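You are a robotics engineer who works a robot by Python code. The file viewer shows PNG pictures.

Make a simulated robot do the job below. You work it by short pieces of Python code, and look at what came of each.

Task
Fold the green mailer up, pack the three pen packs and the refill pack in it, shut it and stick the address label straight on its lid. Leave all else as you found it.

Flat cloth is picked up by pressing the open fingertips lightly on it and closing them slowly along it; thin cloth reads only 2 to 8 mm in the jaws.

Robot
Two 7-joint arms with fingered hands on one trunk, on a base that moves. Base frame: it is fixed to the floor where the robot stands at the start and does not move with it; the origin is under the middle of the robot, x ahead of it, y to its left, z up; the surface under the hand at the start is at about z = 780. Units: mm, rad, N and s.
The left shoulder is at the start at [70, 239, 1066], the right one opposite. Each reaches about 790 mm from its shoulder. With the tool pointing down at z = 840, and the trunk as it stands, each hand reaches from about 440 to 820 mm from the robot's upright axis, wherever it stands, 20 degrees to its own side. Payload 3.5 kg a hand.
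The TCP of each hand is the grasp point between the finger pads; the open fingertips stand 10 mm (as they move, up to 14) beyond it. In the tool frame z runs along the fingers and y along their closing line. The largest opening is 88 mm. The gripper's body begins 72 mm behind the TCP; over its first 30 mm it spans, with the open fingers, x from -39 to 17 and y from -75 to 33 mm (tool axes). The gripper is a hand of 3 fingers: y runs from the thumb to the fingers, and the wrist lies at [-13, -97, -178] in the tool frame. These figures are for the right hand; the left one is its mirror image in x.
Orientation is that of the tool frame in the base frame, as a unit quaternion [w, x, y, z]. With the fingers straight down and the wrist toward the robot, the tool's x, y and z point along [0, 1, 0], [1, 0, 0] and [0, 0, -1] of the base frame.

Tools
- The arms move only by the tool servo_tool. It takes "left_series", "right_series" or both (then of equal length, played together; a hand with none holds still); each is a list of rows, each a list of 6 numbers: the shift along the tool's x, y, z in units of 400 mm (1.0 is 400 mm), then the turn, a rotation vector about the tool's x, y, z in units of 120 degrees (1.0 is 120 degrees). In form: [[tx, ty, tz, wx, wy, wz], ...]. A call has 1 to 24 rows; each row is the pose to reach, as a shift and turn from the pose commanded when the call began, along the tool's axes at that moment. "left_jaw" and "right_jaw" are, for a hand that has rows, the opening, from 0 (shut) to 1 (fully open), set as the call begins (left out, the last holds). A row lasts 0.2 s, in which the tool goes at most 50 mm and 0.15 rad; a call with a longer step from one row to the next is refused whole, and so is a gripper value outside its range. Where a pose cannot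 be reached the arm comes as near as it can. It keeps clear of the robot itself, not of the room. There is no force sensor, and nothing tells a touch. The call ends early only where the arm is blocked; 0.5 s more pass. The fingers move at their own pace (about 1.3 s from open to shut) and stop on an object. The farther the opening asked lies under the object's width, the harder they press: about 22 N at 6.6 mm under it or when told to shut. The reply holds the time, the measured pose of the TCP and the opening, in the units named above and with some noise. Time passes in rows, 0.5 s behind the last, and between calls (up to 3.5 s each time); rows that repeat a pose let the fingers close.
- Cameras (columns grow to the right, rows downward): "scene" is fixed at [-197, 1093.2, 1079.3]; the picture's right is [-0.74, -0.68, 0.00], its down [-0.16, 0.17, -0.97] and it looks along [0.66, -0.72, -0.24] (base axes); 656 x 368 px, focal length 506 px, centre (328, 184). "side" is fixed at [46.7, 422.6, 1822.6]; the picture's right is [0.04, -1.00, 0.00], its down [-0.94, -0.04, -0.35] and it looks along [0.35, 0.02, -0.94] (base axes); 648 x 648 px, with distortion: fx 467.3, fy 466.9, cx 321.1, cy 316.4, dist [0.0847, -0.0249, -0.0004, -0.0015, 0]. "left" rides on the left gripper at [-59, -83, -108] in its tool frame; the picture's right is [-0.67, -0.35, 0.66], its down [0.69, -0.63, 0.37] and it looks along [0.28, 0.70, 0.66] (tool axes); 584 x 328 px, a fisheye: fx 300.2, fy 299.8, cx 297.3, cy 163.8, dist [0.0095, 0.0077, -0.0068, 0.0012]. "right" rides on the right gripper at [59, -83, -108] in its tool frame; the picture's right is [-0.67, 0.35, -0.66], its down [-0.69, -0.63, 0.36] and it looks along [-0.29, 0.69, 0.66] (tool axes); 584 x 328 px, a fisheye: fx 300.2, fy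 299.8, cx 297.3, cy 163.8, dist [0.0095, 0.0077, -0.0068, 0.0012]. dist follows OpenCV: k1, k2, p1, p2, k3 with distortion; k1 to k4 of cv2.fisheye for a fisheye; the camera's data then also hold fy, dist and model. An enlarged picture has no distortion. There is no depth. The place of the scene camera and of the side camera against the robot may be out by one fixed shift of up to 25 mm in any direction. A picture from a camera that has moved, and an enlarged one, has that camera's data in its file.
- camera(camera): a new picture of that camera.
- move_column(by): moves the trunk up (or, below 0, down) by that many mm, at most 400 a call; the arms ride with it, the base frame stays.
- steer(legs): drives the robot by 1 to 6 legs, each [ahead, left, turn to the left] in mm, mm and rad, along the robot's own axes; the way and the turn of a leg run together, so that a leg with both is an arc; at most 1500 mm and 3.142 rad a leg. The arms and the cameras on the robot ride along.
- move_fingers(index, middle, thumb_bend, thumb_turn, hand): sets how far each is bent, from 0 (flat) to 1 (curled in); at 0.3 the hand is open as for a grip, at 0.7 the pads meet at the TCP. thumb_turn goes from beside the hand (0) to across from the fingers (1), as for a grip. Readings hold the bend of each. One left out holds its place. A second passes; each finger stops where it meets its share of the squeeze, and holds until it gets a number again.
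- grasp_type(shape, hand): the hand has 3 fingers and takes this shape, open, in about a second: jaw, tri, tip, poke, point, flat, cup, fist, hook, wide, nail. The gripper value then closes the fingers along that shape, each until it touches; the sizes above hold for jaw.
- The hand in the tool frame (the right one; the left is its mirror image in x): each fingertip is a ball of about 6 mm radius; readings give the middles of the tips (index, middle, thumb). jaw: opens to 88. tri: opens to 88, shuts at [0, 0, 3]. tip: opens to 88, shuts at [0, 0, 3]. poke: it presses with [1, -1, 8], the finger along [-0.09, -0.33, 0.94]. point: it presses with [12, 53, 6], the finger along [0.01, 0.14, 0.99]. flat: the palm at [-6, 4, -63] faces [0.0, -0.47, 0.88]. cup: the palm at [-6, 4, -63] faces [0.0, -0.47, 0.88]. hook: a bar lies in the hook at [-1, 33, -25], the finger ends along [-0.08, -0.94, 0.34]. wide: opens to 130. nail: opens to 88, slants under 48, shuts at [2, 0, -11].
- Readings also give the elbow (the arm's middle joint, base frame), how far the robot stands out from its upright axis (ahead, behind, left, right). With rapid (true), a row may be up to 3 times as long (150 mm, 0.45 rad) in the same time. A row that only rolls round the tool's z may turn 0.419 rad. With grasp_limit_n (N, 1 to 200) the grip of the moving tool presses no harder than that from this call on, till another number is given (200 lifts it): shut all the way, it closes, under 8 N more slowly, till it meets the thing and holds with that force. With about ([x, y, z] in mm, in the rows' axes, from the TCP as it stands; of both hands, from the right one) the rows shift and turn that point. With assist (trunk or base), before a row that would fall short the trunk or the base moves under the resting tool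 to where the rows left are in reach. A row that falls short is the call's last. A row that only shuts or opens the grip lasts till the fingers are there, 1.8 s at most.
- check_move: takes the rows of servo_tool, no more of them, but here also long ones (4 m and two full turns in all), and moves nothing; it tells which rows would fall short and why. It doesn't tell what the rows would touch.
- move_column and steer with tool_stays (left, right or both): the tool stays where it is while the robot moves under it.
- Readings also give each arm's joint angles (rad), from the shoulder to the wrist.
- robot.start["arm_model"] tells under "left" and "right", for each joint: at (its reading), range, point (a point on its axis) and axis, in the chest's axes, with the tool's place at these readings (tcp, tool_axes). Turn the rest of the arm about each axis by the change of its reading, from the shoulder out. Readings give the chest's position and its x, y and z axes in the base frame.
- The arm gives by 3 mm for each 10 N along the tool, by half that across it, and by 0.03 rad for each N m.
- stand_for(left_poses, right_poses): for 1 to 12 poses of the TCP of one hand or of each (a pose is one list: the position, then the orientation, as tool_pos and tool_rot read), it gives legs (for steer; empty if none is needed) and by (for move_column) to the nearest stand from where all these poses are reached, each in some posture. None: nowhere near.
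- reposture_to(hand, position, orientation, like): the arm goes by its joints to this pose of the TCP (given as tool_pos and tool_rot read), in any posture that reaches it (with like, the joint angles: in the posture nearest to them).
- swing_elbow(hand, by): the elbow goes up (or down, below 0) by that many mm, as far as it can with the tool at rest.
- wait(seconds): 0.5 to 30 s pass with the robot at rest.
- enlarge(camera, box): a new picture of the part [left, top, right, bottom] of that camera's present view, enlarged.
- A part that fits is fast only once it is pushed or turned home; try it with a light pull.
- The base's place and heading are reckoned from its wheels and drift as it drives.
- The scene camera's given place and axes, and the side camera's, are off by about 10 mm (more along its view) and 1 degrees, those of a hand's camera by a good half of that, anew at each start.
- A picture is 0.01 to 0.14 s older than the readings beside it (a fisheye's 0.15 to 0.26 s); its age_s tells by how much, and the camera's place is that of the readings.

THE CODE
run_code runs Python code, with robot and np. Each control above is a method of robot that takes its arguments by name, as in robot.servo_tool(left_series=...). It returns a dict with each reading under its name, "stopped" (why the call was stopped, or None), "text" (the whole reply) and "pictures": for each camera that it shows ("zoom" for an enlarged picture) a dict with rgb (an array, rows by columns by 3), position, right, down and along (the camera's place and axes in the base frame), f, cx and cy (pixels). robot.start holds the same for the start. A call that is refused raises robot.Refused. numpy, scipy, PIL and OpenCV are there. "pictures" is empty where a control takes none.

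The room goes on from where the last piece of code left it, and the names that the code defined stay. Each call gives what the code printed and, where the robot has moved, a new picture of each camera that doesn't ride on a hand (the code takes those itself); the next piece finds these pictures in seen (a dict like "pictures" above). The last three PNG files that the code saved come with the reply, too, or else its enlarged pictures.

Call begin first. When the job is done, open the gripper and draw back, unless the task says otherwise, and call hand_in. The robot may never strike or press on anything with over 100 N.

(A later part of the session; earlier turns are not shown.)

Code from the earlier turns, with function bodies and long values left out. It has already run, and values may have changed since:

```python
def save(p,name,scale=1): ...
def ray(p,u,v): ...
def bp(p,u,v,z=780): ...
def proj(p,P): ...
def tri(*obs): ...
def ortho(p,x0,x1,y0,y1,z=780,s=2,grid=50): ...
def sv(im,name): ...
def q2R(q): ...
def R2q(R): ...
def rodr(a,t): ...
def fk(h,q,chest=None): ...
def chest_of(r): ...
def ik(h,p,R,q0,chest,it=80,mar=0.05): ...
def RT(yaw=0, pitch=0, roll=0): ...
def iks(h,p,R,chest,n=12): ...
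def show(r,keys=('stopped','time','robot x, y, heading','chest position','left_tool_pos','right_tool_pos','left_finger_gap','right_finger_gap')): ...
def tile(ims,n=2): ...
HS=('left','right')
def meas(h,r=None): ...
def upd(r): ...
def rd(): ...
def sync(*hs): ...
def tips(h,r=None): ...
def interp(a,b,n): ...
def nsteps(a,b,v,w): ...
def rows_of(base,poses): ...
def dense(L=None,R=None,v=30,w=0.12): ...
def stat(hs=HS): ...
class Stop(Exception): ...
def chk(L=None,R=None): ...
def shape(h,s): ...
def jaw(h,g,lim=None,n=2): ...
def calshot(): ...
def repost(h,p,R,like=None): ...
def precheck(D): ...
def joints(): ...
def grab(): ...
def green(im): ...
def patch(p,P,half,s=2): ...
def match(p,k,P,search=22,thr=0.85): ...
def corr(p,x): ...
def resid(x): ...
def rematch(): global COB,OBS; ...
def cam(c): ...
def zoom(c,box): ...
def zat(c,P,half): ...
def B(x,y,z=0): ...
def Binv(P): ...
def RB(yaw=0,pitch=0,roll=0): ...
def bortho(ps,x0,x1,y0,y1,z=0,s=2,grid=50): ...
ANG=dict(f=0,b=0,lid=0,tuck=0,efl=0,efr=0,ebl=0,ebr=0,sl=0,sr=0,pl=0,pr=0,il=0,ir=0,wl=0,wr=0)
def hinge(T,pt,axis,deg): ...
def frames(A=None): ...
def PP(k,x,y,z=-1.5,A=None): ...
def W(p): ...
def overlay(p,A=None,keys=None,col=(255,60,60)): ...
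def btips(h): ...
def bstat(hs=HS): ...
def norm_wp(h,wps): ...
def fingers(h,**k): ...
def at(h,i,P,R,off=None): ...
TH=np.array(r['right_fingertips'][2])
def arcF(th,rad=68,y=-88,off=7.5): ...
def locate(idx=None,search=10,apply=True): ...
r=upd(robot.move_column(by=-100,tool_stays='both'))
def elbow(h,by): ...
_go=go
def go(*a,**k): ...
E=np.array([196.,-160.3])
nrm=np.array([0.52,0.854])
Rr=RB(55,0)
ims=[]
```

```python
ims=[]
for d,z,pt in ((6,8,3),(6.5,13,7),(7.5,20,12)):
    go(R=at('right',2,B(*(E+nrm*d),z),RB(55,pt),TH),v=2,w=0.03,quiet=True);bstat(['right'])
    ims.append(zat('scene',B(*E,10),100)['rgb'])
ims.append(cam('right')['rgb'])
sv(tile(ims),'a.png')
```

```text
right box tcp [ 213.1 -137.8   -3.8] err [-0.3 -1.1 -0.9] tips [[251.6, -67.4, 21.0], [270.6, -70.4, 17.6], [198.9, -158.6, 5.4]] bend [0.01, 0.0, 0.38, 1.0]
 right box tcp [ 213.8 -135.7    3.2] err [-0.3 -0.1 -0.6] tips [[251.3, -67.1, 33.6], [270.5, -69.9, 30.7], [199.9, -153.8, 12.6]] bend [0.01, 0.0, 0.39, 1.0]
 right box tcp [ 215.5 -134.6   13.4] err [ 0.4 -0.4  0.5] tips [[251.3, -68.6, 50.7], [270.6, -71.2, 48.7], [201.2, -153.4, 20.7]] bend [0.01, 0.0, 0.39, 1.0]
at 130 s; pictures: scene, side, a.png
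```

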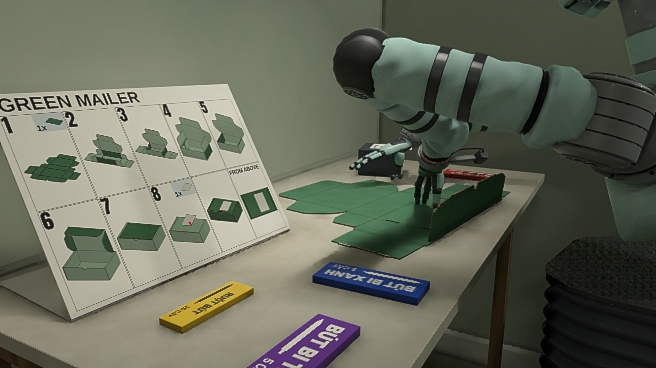

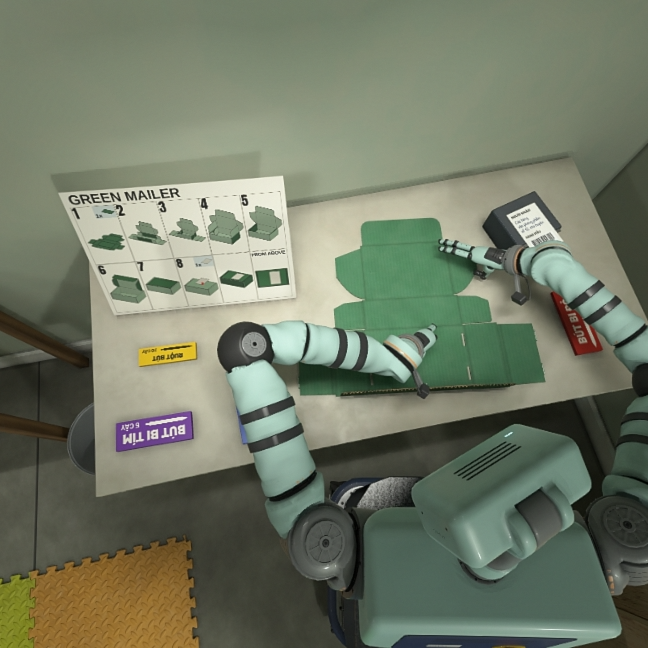

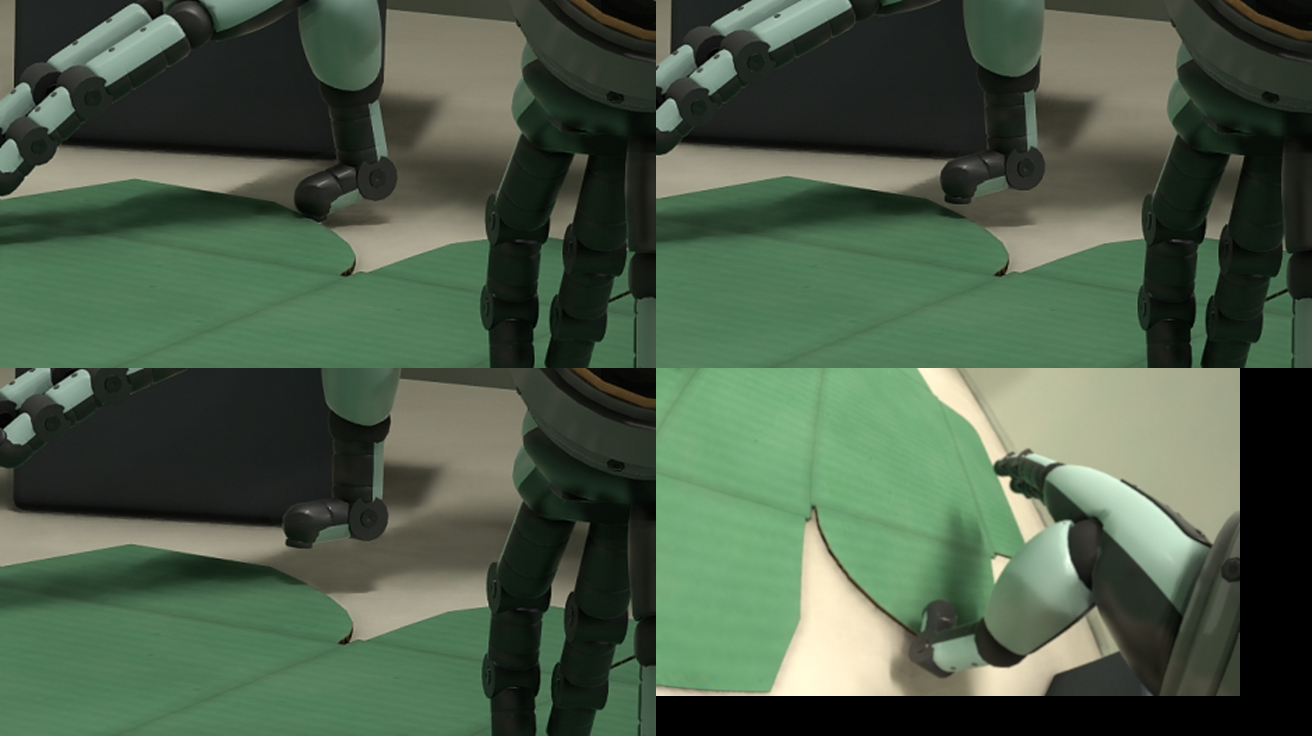

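```python
go(R=at('right',2,B(*(E-nrm*10),20),RB(55,12),TH),v=10,quiet=True)
locate(list(range(20))+[22,23])
Rr=RB(55,12)
for z in (9,7,5):
    go(R=at('right',2,B(*(E-nrm*12),z),Rr,TH),v=8,quiet=True);bstat(['right'])
ims=[]
for d,z in ((-4,5.5),(0,5.5),(1,9),(2,13),(3,19)):
    go(R=at('right',2,B(*(E+nrm*d),z),Rr,TH),v=2,w=0.03,quiet=True);bstat(['right'])
    ims.append(zat('scene',B(*E,10),90)['rgb'])
ims.append(cam('right')['rgb'])
sv(tile(ims),'a.png')
```

```text
locate 16 [329.06, 219.73, 5.87] med res 0.37
 right box tcp [ 205.6 -151.9    1.1] err [ 0.7 -1.1 -0.8] tips [[241.3, -85.8, 38.3], [260.6, -88.4, 36.3], [191.3, -170.7, 8.5]] bend [0.01, 0.0, 0.39, 1.0]
 right box tcp [ 205.3 -151.     0.5] err [ 0.4 -0.2  0.6] tips [[241.0, -84.8, 37.7], [260.3, -87.4, 35.7], [191.0, -169.8, 7.9]] bend [0.01, 0.0, 0.38, 1.0]
 right box tcp [ 204.9 -151.4   -1.7] err [ 0.  -0.5  0.4] tips [[240.6, -85.2, 35.5], [259.9, -87.8, 33.5], [190.7, -170.1, 5.7]] bend [0.01, 0.0, 0.39, 1.0]
 right box tcp [ 209.5 -144.2   -2.7] err [ 0.4 -0.2 -1.1] tips [[245.2, -78.0, 34.5], [264.5, -80.6, 32.5], [194.8, -164.6, 2.9]] bend [0.01, 0.0, 0.38, 1.0]
 right box tcp [ 211.  -142.7   -2.1] err [-0.2 -2.1 -0.5] tips [[246.6, -76.6, 35.1], [265.9, -79.2, 33.1], [195.1, -164.3, 4.0]] bend [0.01, 0.0, 0.37, 1.0]
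 right box tcp [ 211.4 -140.9    2.1] err [-0.2 -1.1  0.2] tips [[247.2, -74.7, 39.3], [266.5, -77.3, 37.3], [195.6, -162.4, 8.2]] bend [0.01, 0.0, 0.38, 1.0]
 right box tcp [ 211.1 -139.9    5. ] err [-1.  -1.1 -0.9] tips [[246.9, -73.8, 42.2], [266.2, -76.4, 40.2], [195.4, -161.7, 10.5]] bend [0.01, 0.0, 0.38, 1.0]
 right box tcp [ 214.1 -136.6   12.6] err [1.4 1.4 0.7] tips [[249.8, -70.5, 49.8], [269.1, -73.1, 47.8], [199.3, -156.6, 19.4]] bend [0.01, 0.0, 0.39, 1.0]
at 140 s; pictures: scene, side, a.png
```

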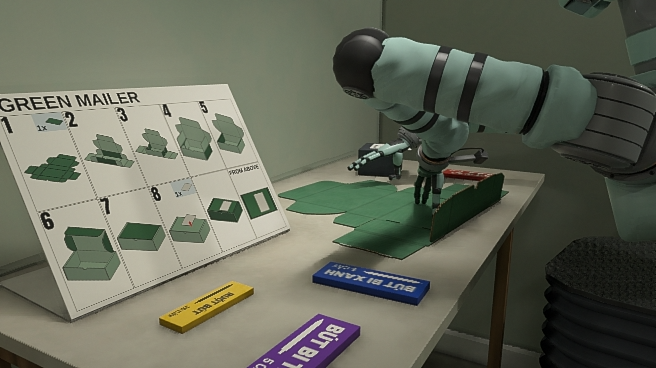

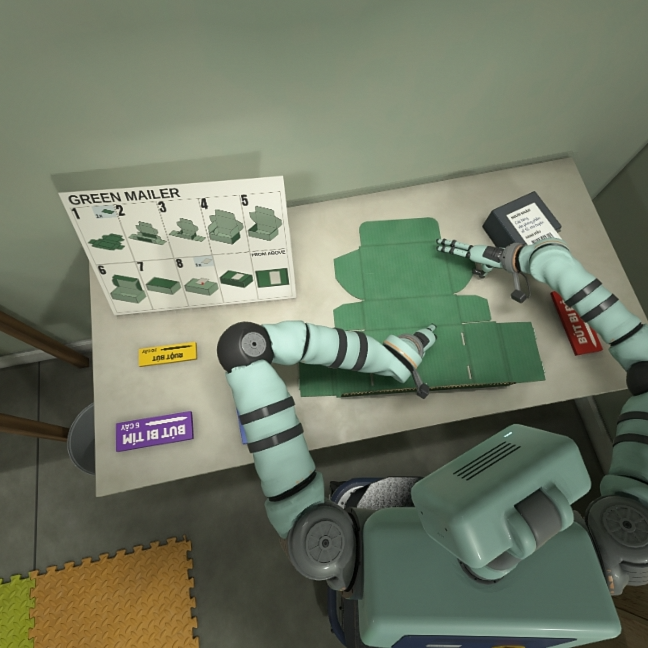

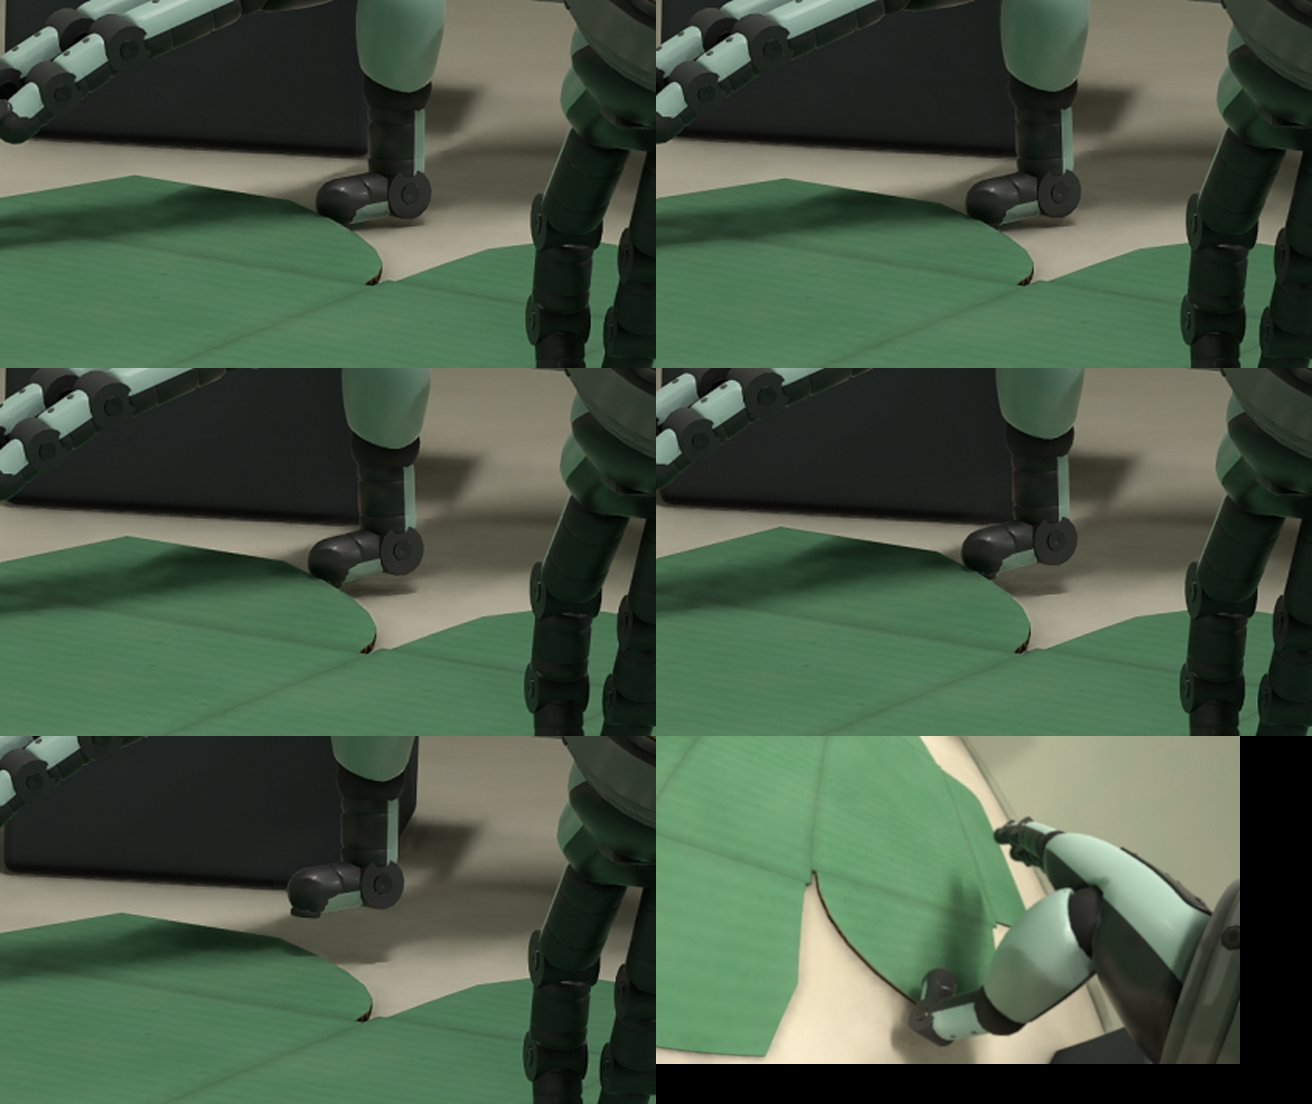

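```python
go(R=at('right',2,B(*(E-nrm*14),20),Rr,TH),v=10,quiet=True)
go(L=B(15,0,40),v=20,quiet=True)
locate(list(range(20))+[22,23])
go(L=(B(160,15,40),RB(-45)),quiet=True)
go(L=B(160,15,3),v=12,quiet=True);bstat(['left'])
Rr=RB(57,10)
for z in (8,6,4,2,0,-2):
    go(R=at('right',2,B(*(E-nrm*14),z),Rr,TH),v=8,quiet=True);bstat(['right'])
save(zat('scene',B(*E,10),90),'a.png',1.5)
```

```text
locate 16 [329.48, 219.64, 6.56] med res 0.42
 left box tcp [161.7  14.3   8.9] err [ 1.7 -0.7  5.9] tips [[193.5, -24.7, 6.6], [203.9, -14.3, 7.6], [126.9, 49.4, 7.0]] bend [0.31, 0.31, 0.32, 0.97]
 right box tcp [ 203.2 -150.8    1.2] err [0.2 1.4 1.2] tips [[237.0, -82.5, 36.1], [256.4, -84.4, 33.8], [189.4, -171.2, 8.7]] bend [0.01, 0.0, 0.38, 1.0]
 right box tcp [ 202.7 -151.7   -2.2] err [-0.3  0.6 -0.2] tips [[236.7, -83.3, 32.6], [256.0, -85.3, 30.2], [188.8, -172.0, 5.4]] bend [0.01, 0.0, 0.38, 1.0]
 right box tcp [ 202.5 -152.3   -3.3] err [-0.5 -0.   0.7] tips [[236.5, -83.9, 31.5], [255.9, -85.9, 29.1], [188.7, -172.6, 4.3]] bend [0.01, 0.0, 0.39, 1.0]
 right box tcp [ 203.2 -152.    -3.6] err [0.2 0.3 2.4] tips [[237.2, -83.5, 31.1], [256.5, -85.5, 28.7], [189.3, -172.3, 4.0]] bend [0.01, 0.0, 0.39, 1.0]
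 right box tcp [ 203.1 -151.8   -3.6] err [0.1 0.4 4.4] tips [[237.2, -83.4, 30.9], [256.5, -85.4, 28.6], [189.2, -172.1, 4.1]] bend [0.01, 0.0, 0.39, 1.0]
 right box tcp [ 202.9 -151.9   -3.8] err [-0.1  0.3  6.2] tips [[237.0, -83.5, 30.7], [256.3, -85.5, 28.4], [190.4, -171.0, 4.7]] bend [0.01, 0.0, 0.39, 1.0]
at 151 s; pictures: scene, side, a.png
```

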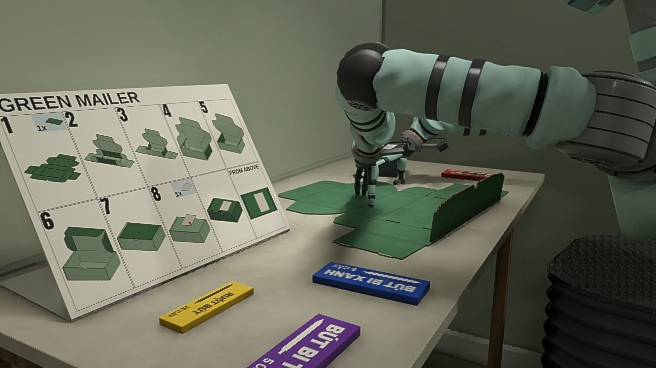

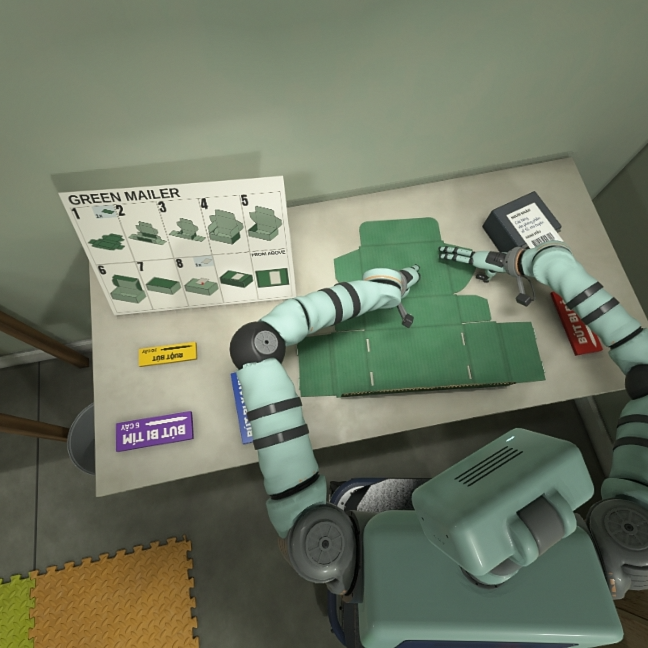

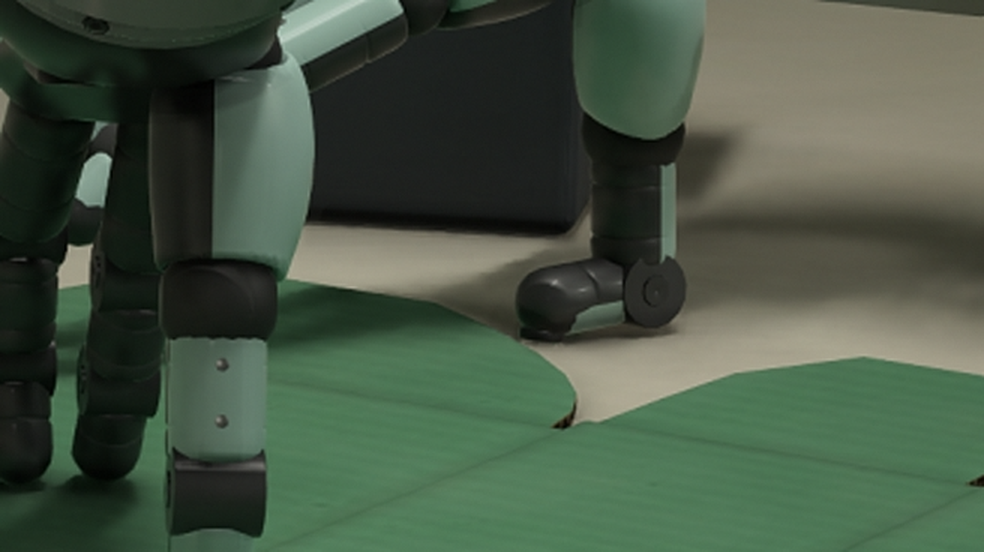

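```python
go(R=at('right',2,B(*(E-nrm*14),3),Rr,TH),v=8,quiet=True)
go(R=at('right',2,B(*(E+nrm*3),3),Rr,TH),v=4,quiet=True);bstat(['right'])
ims=[zat('scene',B(*E,20),100)['rgb']]
def wingarc(phi,pre):
    e=PP('wr',E[0],E[1],A={'wr':phi});return W(e+np.r_[nrm*(pre-5),5.6])
go(R=[at('right',2,wingarc(p,8),Rr,TH) for p in (3,7,12,17,22)],v=8,quiet=True);bstat(['right'])
ims.append(zat('scene',B(*E,20),100)['rgb']);ims.append(cam('right')['rgb']);ims.append(cam('left')['rgb'])
sv(tile(ims),'a.png')
```

```text
right box tcp [ 209.9 -138.3   -2.5] err [-2.  -0.6  2.5] tips [[244.1, -69.9, 32.0], [263.4, -71.9, 29.6], [193.8, -160.7, 4.1]] bend [0.01, 0.0, 0.38, 1.0]
 right box tcp [ 212.8 -136.9   15.7] err [ 0.9 -3.2 -1.2] tips [[246.9, -68.6, 50.4], [266.2, -70.6, 48.0], [196.5, -161.2, 21.4]] bend [0.01, 0.0, 0.38, 1.0]
at 157 s; pictures: scene, side, a.png
```

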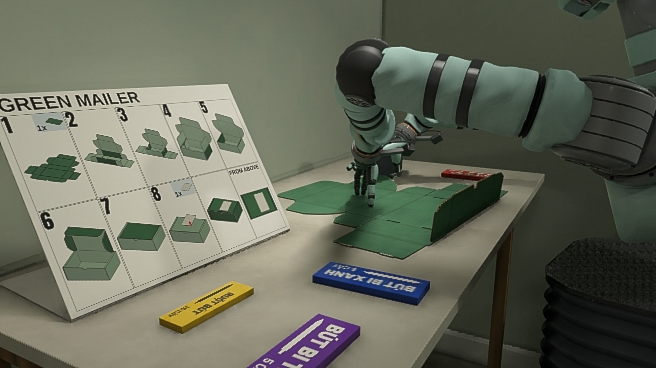

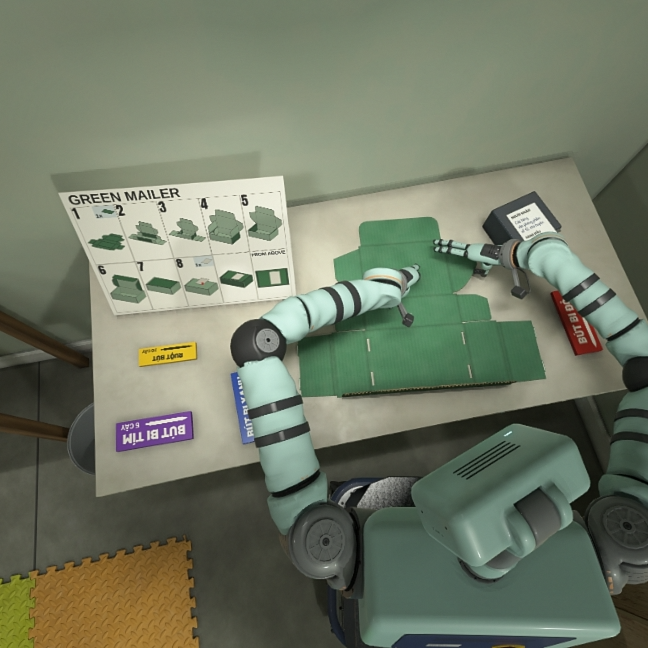

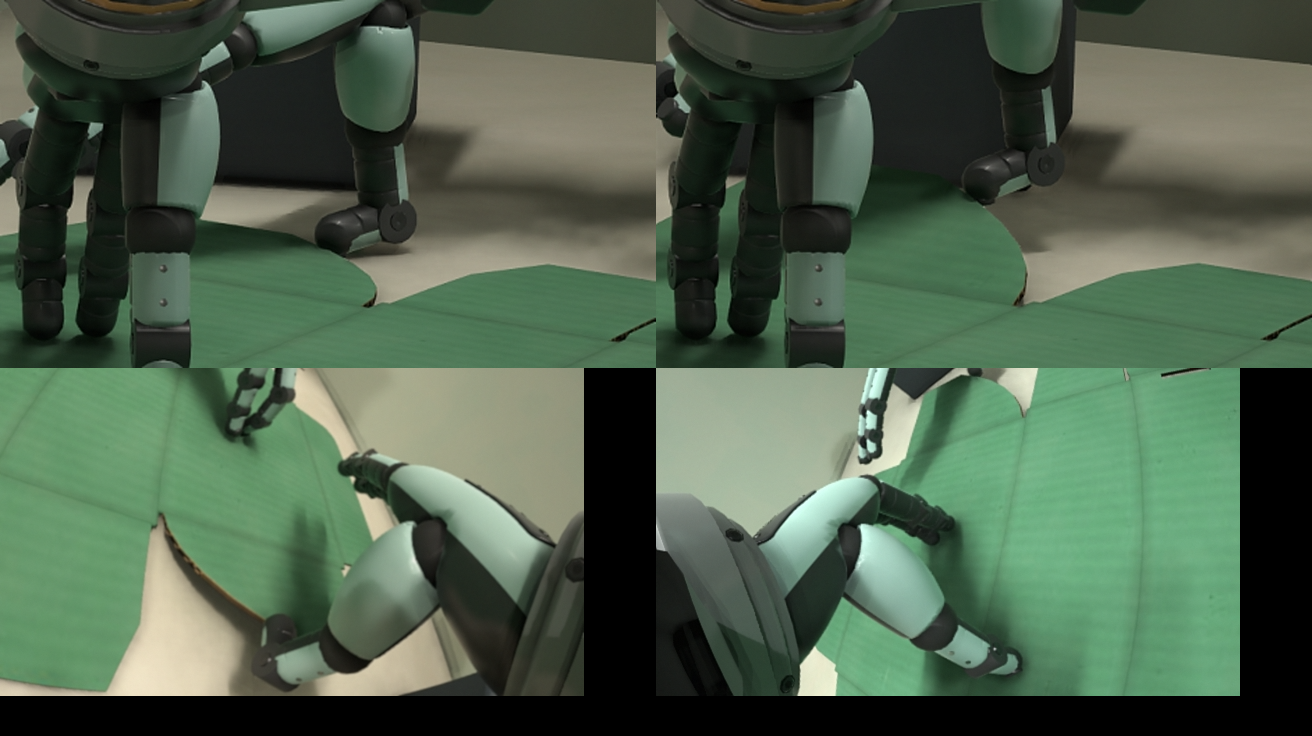

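```python
go(R=[at('right',2,wingarc(p,8),Rr,TH) for p in (28,34,40,46)],v=8,quiet=True);bstat(['right'])
ims=[zat('scene',B(*E,30),100)['rgb']];ims.append(cam('right')['rgb'])
go(R=[at('right',2,wingarc(p,8)-[0,0,d],Rr,TH) for p,d in ((52,1),(58,3),(62,6))],v=8,quiet=True);bstat(['right'])
ims.append(zat('scene',B(*E,30),100)['rgb']);ims.append(cam('right')['rgb'])
sv(tile(ims),'a.png')
```

```text
right box tcp [ 211.7 -122.7   37.3] err [-0.2 -1.9  1.4] tips [[245.8, -54.3, 71.8], [265.1, -56.3, 69.4], [196.3, -149.6, 42.9]] bend [0.01, 0.0, 0.38, 1.0]
 right box tcp [ 210.9 -113.3   44.1] err [-1.  -4.9  5.1] tips [[245.0, -44.7, 78.3], [264.3, -46.7, 76.0], [195.8, -138.5, 50.9]] bend [0.01, 0.0, 0.38, 1.0]
at 162 s; pictures: scene, side, a.png
```

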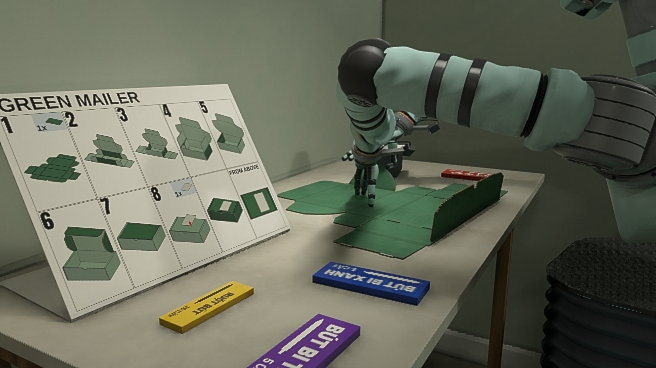

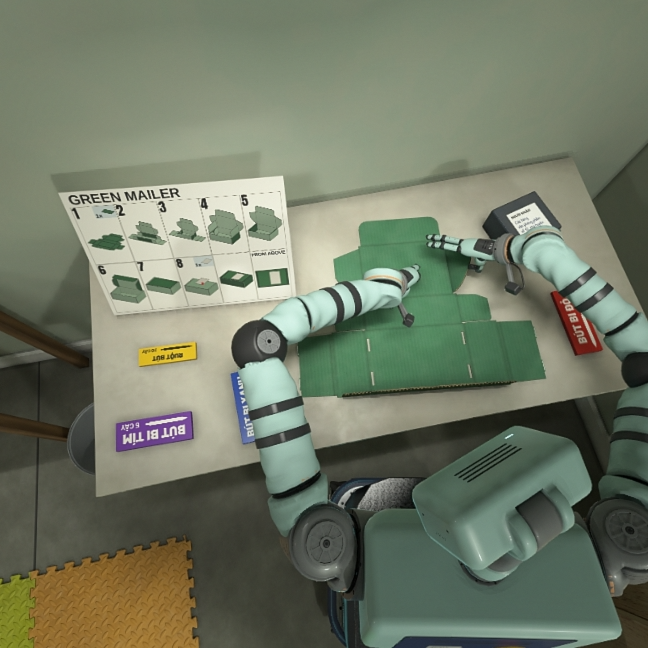

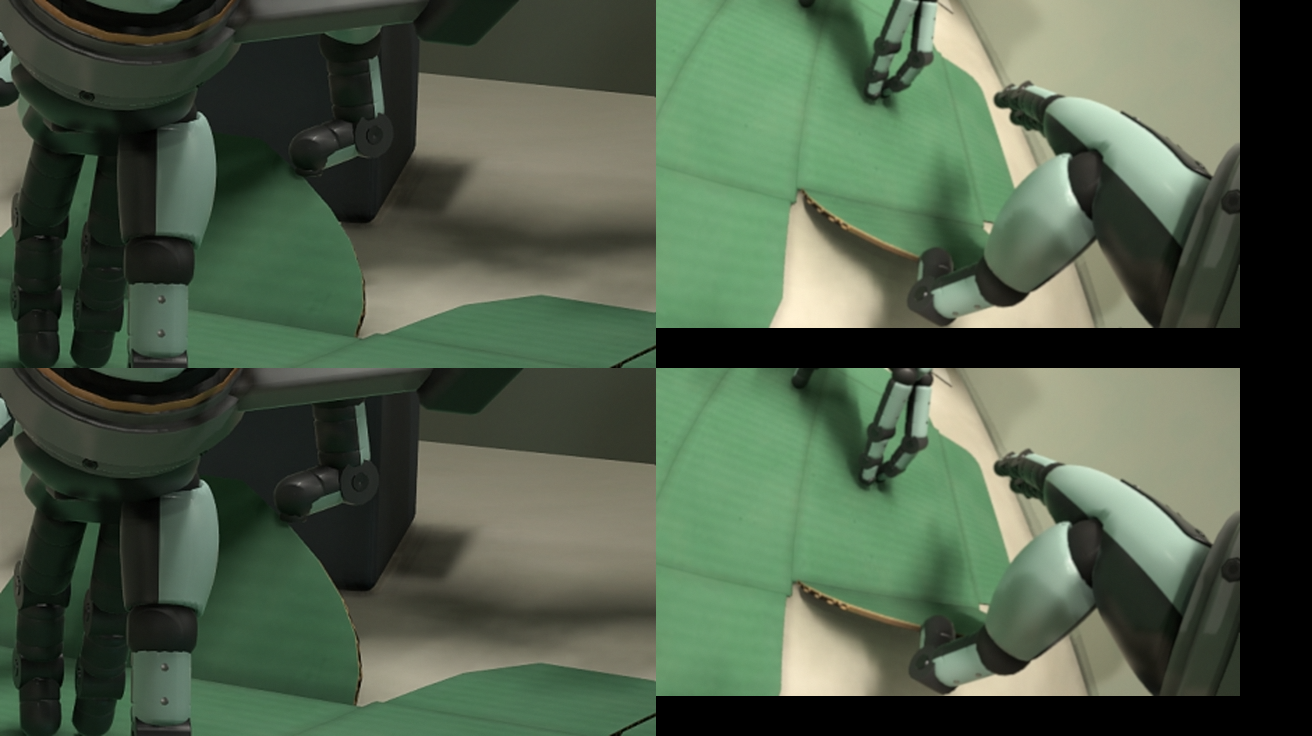

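```python
go(R=[at('right',2,wingarc(p,5)+[0,0,d],Rr,TH) for p,d in ((60,-1),(64,-1))],v=8,quiet=True);bstat(['right'])
go(R=[at('right',2,wingarc(p,q),Rr,TH) for p,q in ((55,3),(45,0),(35,-6),(25,-14))],v=8,quiet=True);bstat(['right'])
go(L=[B(160,15,50),B(15,0,50)],quiet=True)
locate([0,1,2,3,4,6,7,8,10,11,12,13,14,15,16,17,18,19,22,23])
z=zat('scene',B(*E,20),130);zs=zat('side',B(*E,20),130)
sv(tile([overlay(z,{'wr':20},['wr']),overlay(zs,{'wr':20},['wr'])]),'a.png')
```

```text
right box tcp [ 209.6 -110.4   46. ] err [-0.7 -1.2  1.2] tips [[243.7, -41.9, 80.4], [263.1, -43.9, 78.0], [194.8, -133.9, 53.4]] bend [0.01, 0.0, 0.38, 1.0]
 right box tcp [ 201.9 -151.1   19.3] err [ 1.5  0.3 -0.2] tips [[236.0, -82.7, 54.0], [255.3, -84.7, 51.6], [188.2, -170.8, 26.7]] bend [0.01, 0.0, 0.38, 1.0]
locate 14 [331.03, 218.27, 6.98] med res 0.33
at 169 s; pictures: scene, side, a.png
```

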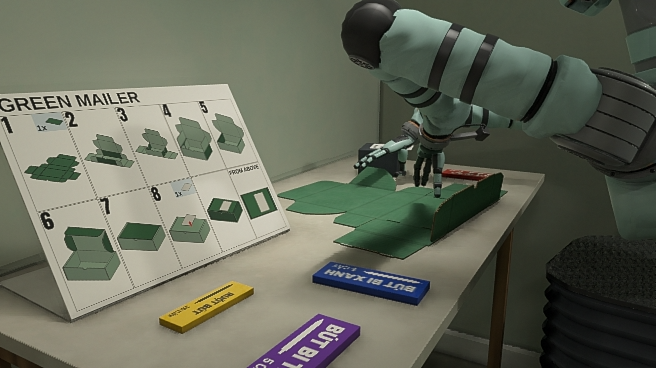

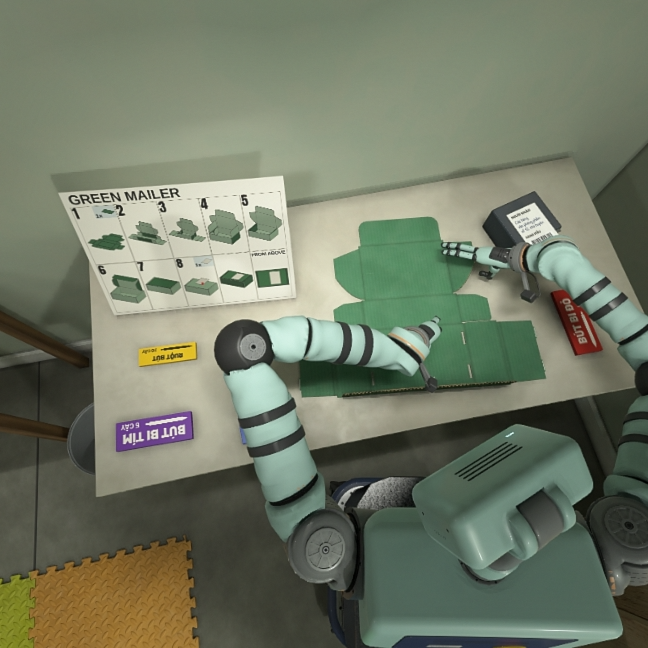

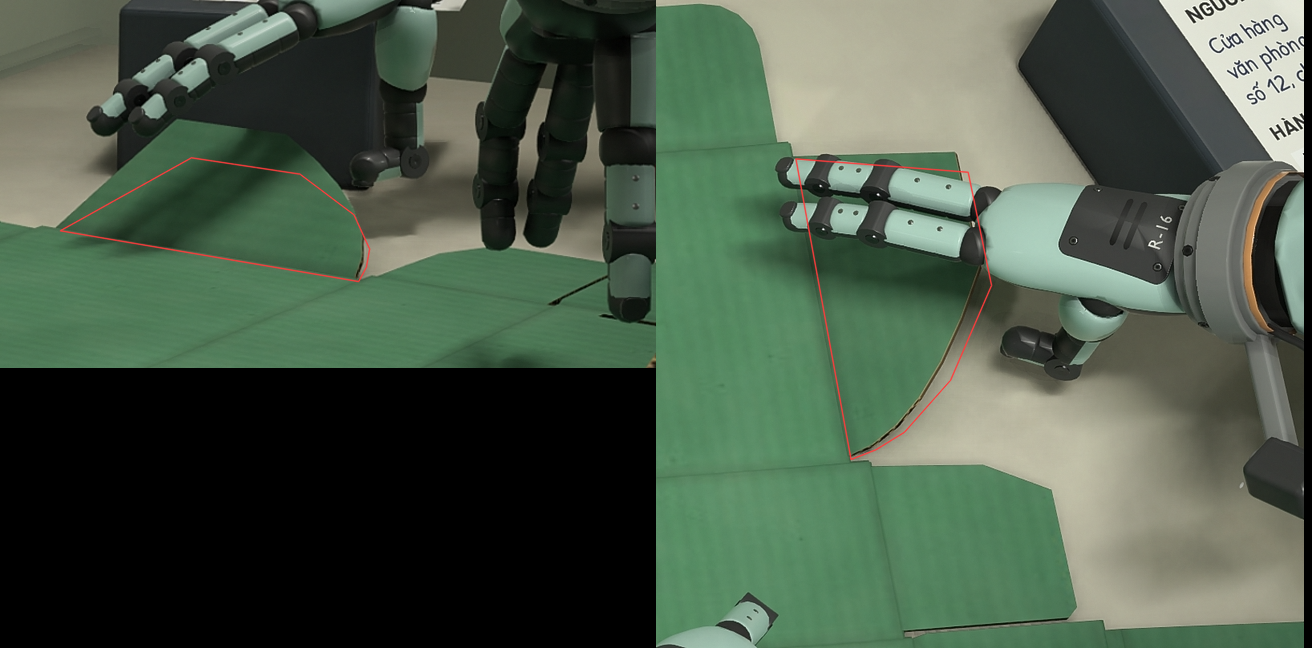

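```python
ANG['wr']=40
go(R=at('right',2,B(130,-250,80),RB(60,10),TH),L=(B(5,0,40),RB(-45)),quiet=True)
r=shape('right','flat');r=rd();print(r['right_fingertips'],r['right_bend'])
FT=np.array(r['right_fingertips'][1]);FI=np.array(r['right_fingertips'][0])
go(L=B(5,0,3),v=12,quiet=True)
Rr=RB(62,14)
go(R=[at('right',1,B(170,-195,50),Rr,FT),at('right',1,B(175,-185,14),Rr,FT)],v=20,quiet=True);bstat();joints()
sv(tile([zat('scene',B(160,-170,30),150)['rgb'],cam('right')['rgb']]),'a.png');save(zat('side',B(130,-200,20),200),'b.png')
```

```text
[[8.6, 80.8, -20.9], [-8.7, 89.1, -17.0], [35.0, 47.5, -40.4]] [0.01, 0.0, 0.32, 0.0]
 left box tcp [ 5.4 -1.8  9.4] err [ 0.4 -1.8  6.4] tips [[37.3, -40.8, 7.3], [47.0, -31.6, 7.0], [-30.1, 32.9, 7.5]] bend [0.31, 0.3, 0.34, 0.97]
 right box tcp [ 129.5 -253.   -24.2] err [ 0.8  0.6 -0.1] tips [[156.6, -184.1, 15.4], [176.1, -184.4, 13.6], [116.7, -204.8, 25.5]] bend [0.01, 0.0, 0.7, 0.0]
  left [2.059, 0.902, -1.768, 2.183, 1.126, -0.995, 1.651] elbow [245.6, 549.1, 1089.9]
  right [1.126, 1.192, -0.812, 1.445, 2.342, -1.025, -0.714] elbow [187.2, -262.8, 937.2]
at 177 s; pictures: scene, side, a.png, b.png
```

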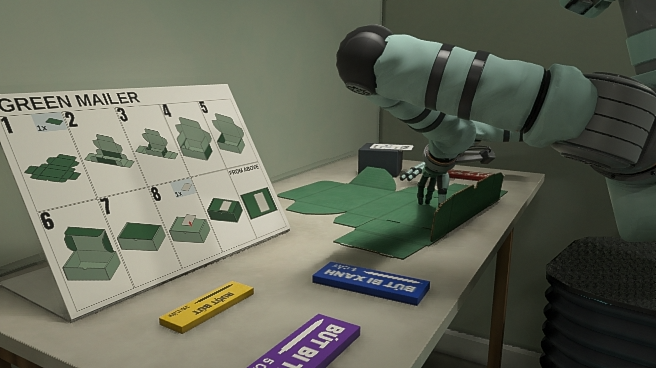

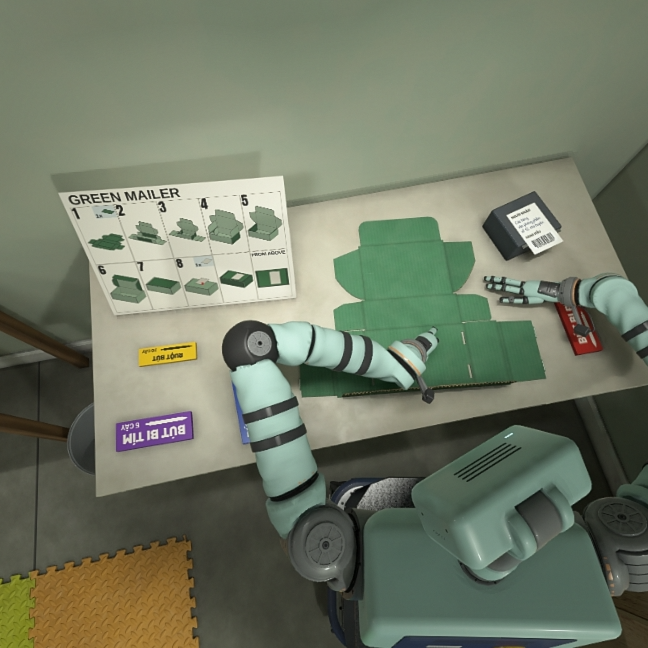

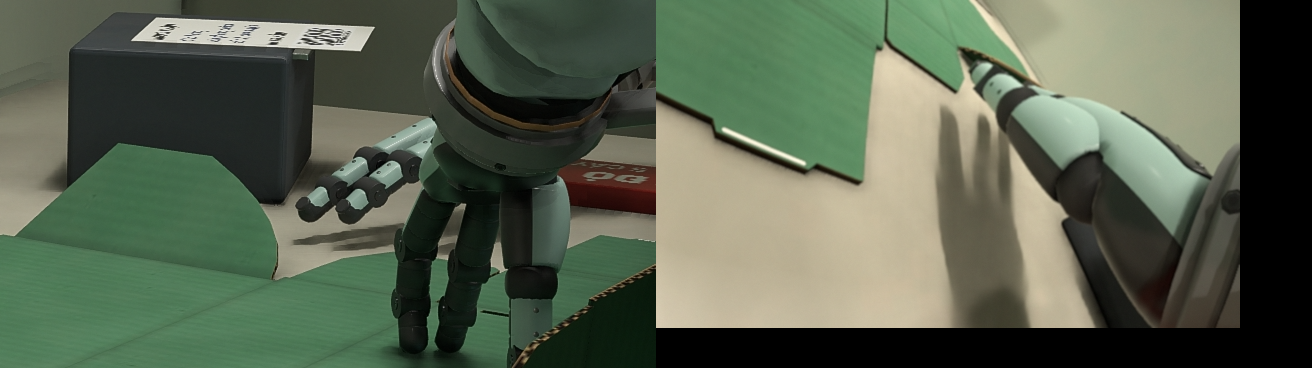

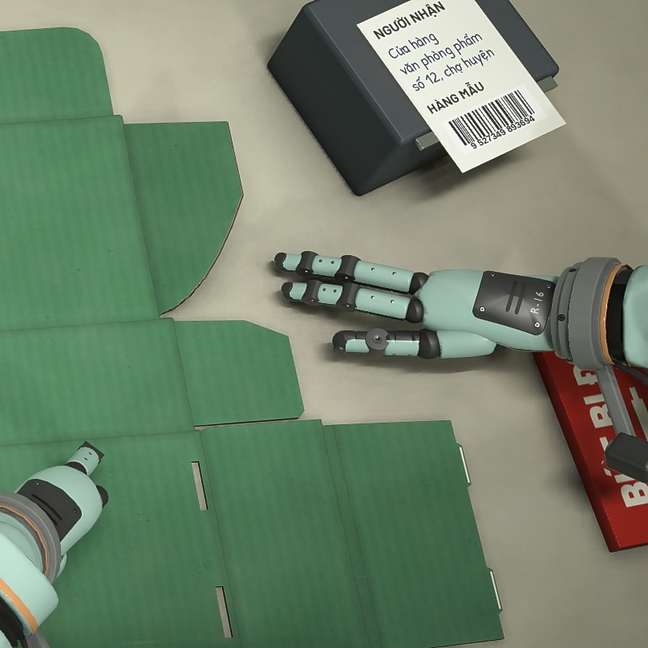

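```python
go(R=[at('right',1,B(205,-165,7),Rr,FT),at('right',1,B(212,-126,5.5),Rr,FT)],v=10,quiet=True);bstat()
def arcB(psi,rad,y,off): 
    a=np.radians(psi);return B(74.3+rad*np.cos(a)+off*np.sin(a),y,-1.5+rad*np.sin(a)-off*np.cos(a))
ims=[zat('scene',B(160,-50,60),260)['rgb']]
go(R=[at('right',1,arcB(p,138,y,-7),Rr,FT) for p,y in ((4,-123),(10,-120),(16,-118),(24,-117),(32,-117),(40,-117))],v=12,quiet=True);bstat()
ims.append(zat('scene',B(160,-50,60),260)['rgb']);ims+=[cam('right')['rgb'],cam('left')['rgb']]
sv(tile(ims),'a.png')
```

```text
left box tcp [ 3.7 -1.2  8.6] err [-1.3 -1.2  5.6] tips [[35.6, -40.2, 6.5], [45.7, -30.5, 5.3], [-29.4, 31.3, 6.4]] bend [0.31, 0.3, 0.38, 0.97]
 right box tcp [ 166.9 -195.   -32.3] err [ 1.2 -0.4  0.3] tips [[192.5, -125.6, 5.9], [213.2, -126.2, 5.4], [153.8, -146.7, 17.2]] bend [0.01, 0.0, 0.7, 0.0]
 left box tcp [ 4.  -1.3  8.2] err [-1.  -1.3  5.2] tips [[36.0, -40.2, 5.8], [46.0, -30.1, 5.9], [-29.1, 31.3, 6.3]] bend [0.31, 0.3, 0.38, 0.97]
 right box tcp [ 129.1 -185.5   55. ] err [-0.1  0.1  0.5] tips [[154.6, -114.0, 96.8], [175.3, -116.6, 92.4], [115.8, -137.4, 104.6]] bend [0.0, 0.0, 0.7, 0.0]
at 184 s; pictures: scene, side, a.png
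```

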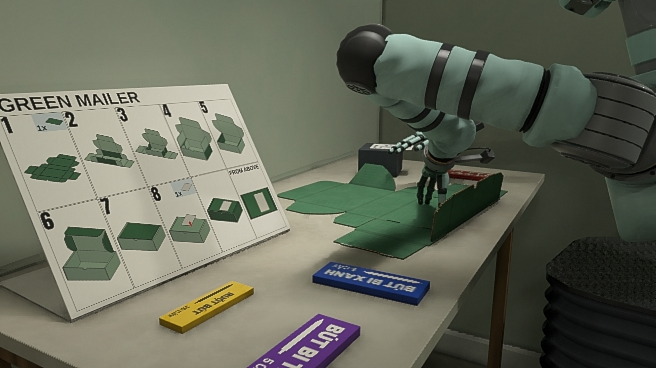

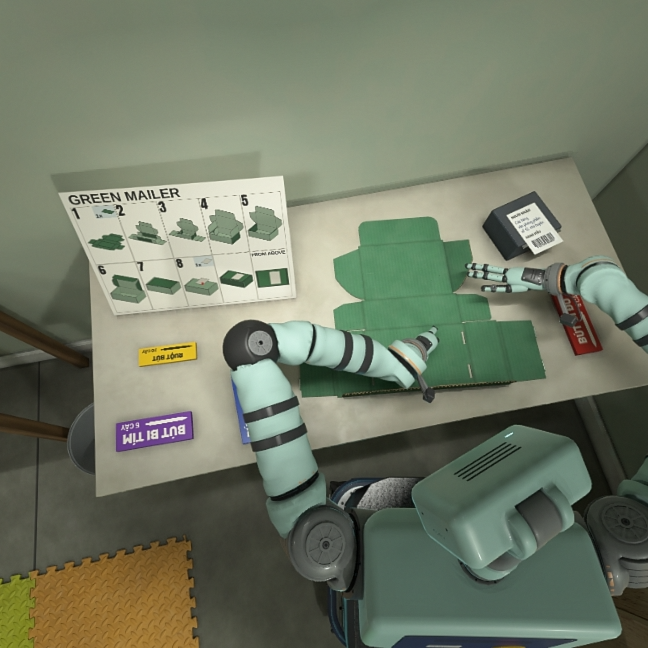

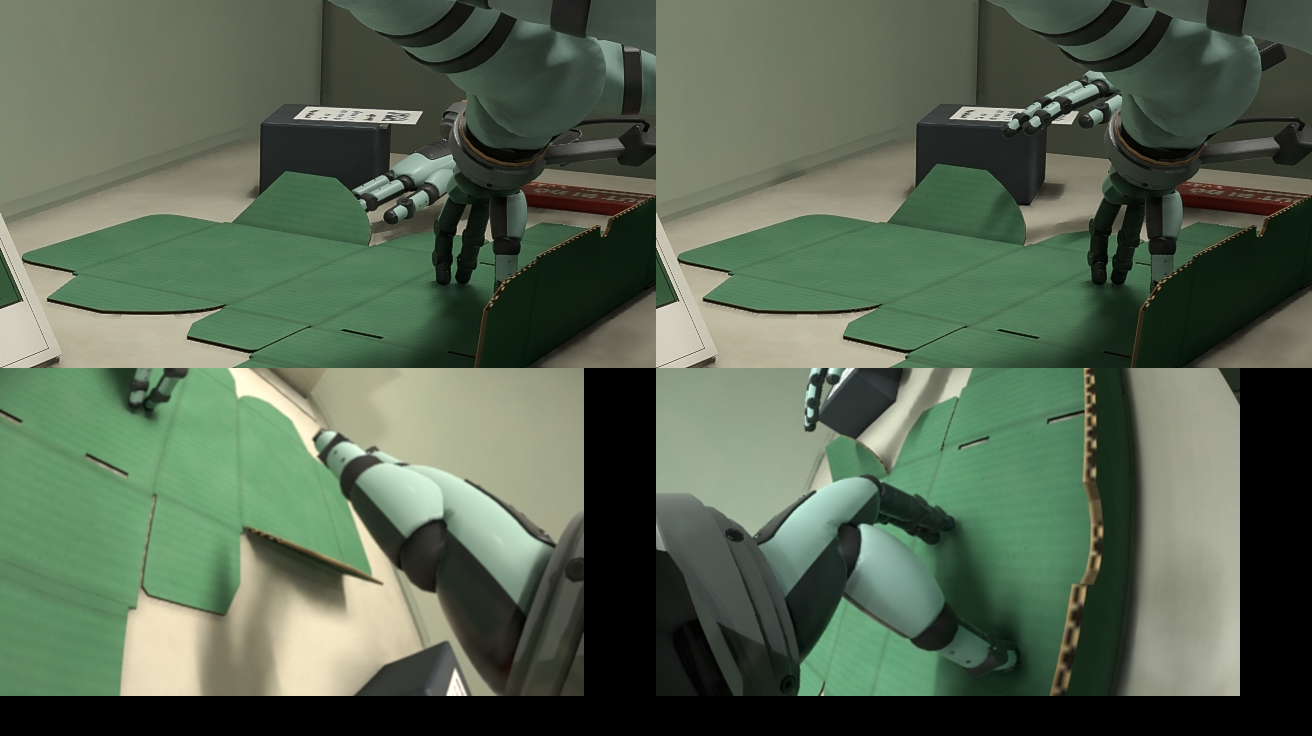

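```python
ANG['wr']=48
go(R=[at('right',1,B(185,-190,90),Rr,FT),at('right',1,B(195,-180,15),Rr,FT),at('right',1,B(208,-135,4.5),Rr,FT)],v=20,quiet=True)
locate([0,1,2,3,4,6,7,8,10,11,12,13,14,15,16,17,18,19,22,23])
ims=[]
for y in (-120,-110,-100):
    go(R=at('right',1,B(212,y,4.5),Rr,FT),v=5,quiet=True);bstat(['right'])
    ims.append(zat('scene',B(200,-30,20),200)['rgb'])
ims+=[cam('right')['rgb']]
sv(tile(ims),'a.png')
```

```text
locate 15 [331.19, 218.13, 7.08] med res 0.39
 right box tcp [ 165.6 -188.9  -34. ] err [ 0.  -0.3 -0.4] tips [[191.5, -120.3, 4.3], [212.0, -120.1, 3.5], [152.4, -140.9, 15.7]] bend [0.01, 0.0, 0.7, 0.0]
 right box tcp [ 166.9 -178.8  -33.3] err [ 1.3 -0.2  0.3] tips [[192.0, -111.1, 4.2], [213.5, -110.1, 4.2], [153.8, -130.7, 16.4]] bend [0.02, 0.0, 0.7, 0.0]
 right box tcp [ 166.  -170.1  -34.9] err [ 0.5 -1.6 -1.3] tips [[191.6, -100.3, 5.2], [212.0, -101.7, 3.3], [153.0, -122.0, 14.8]] bend [0.0, 0.0, 0.7, 0.0]
at 193 s; pictures: scene, side, a.png
```

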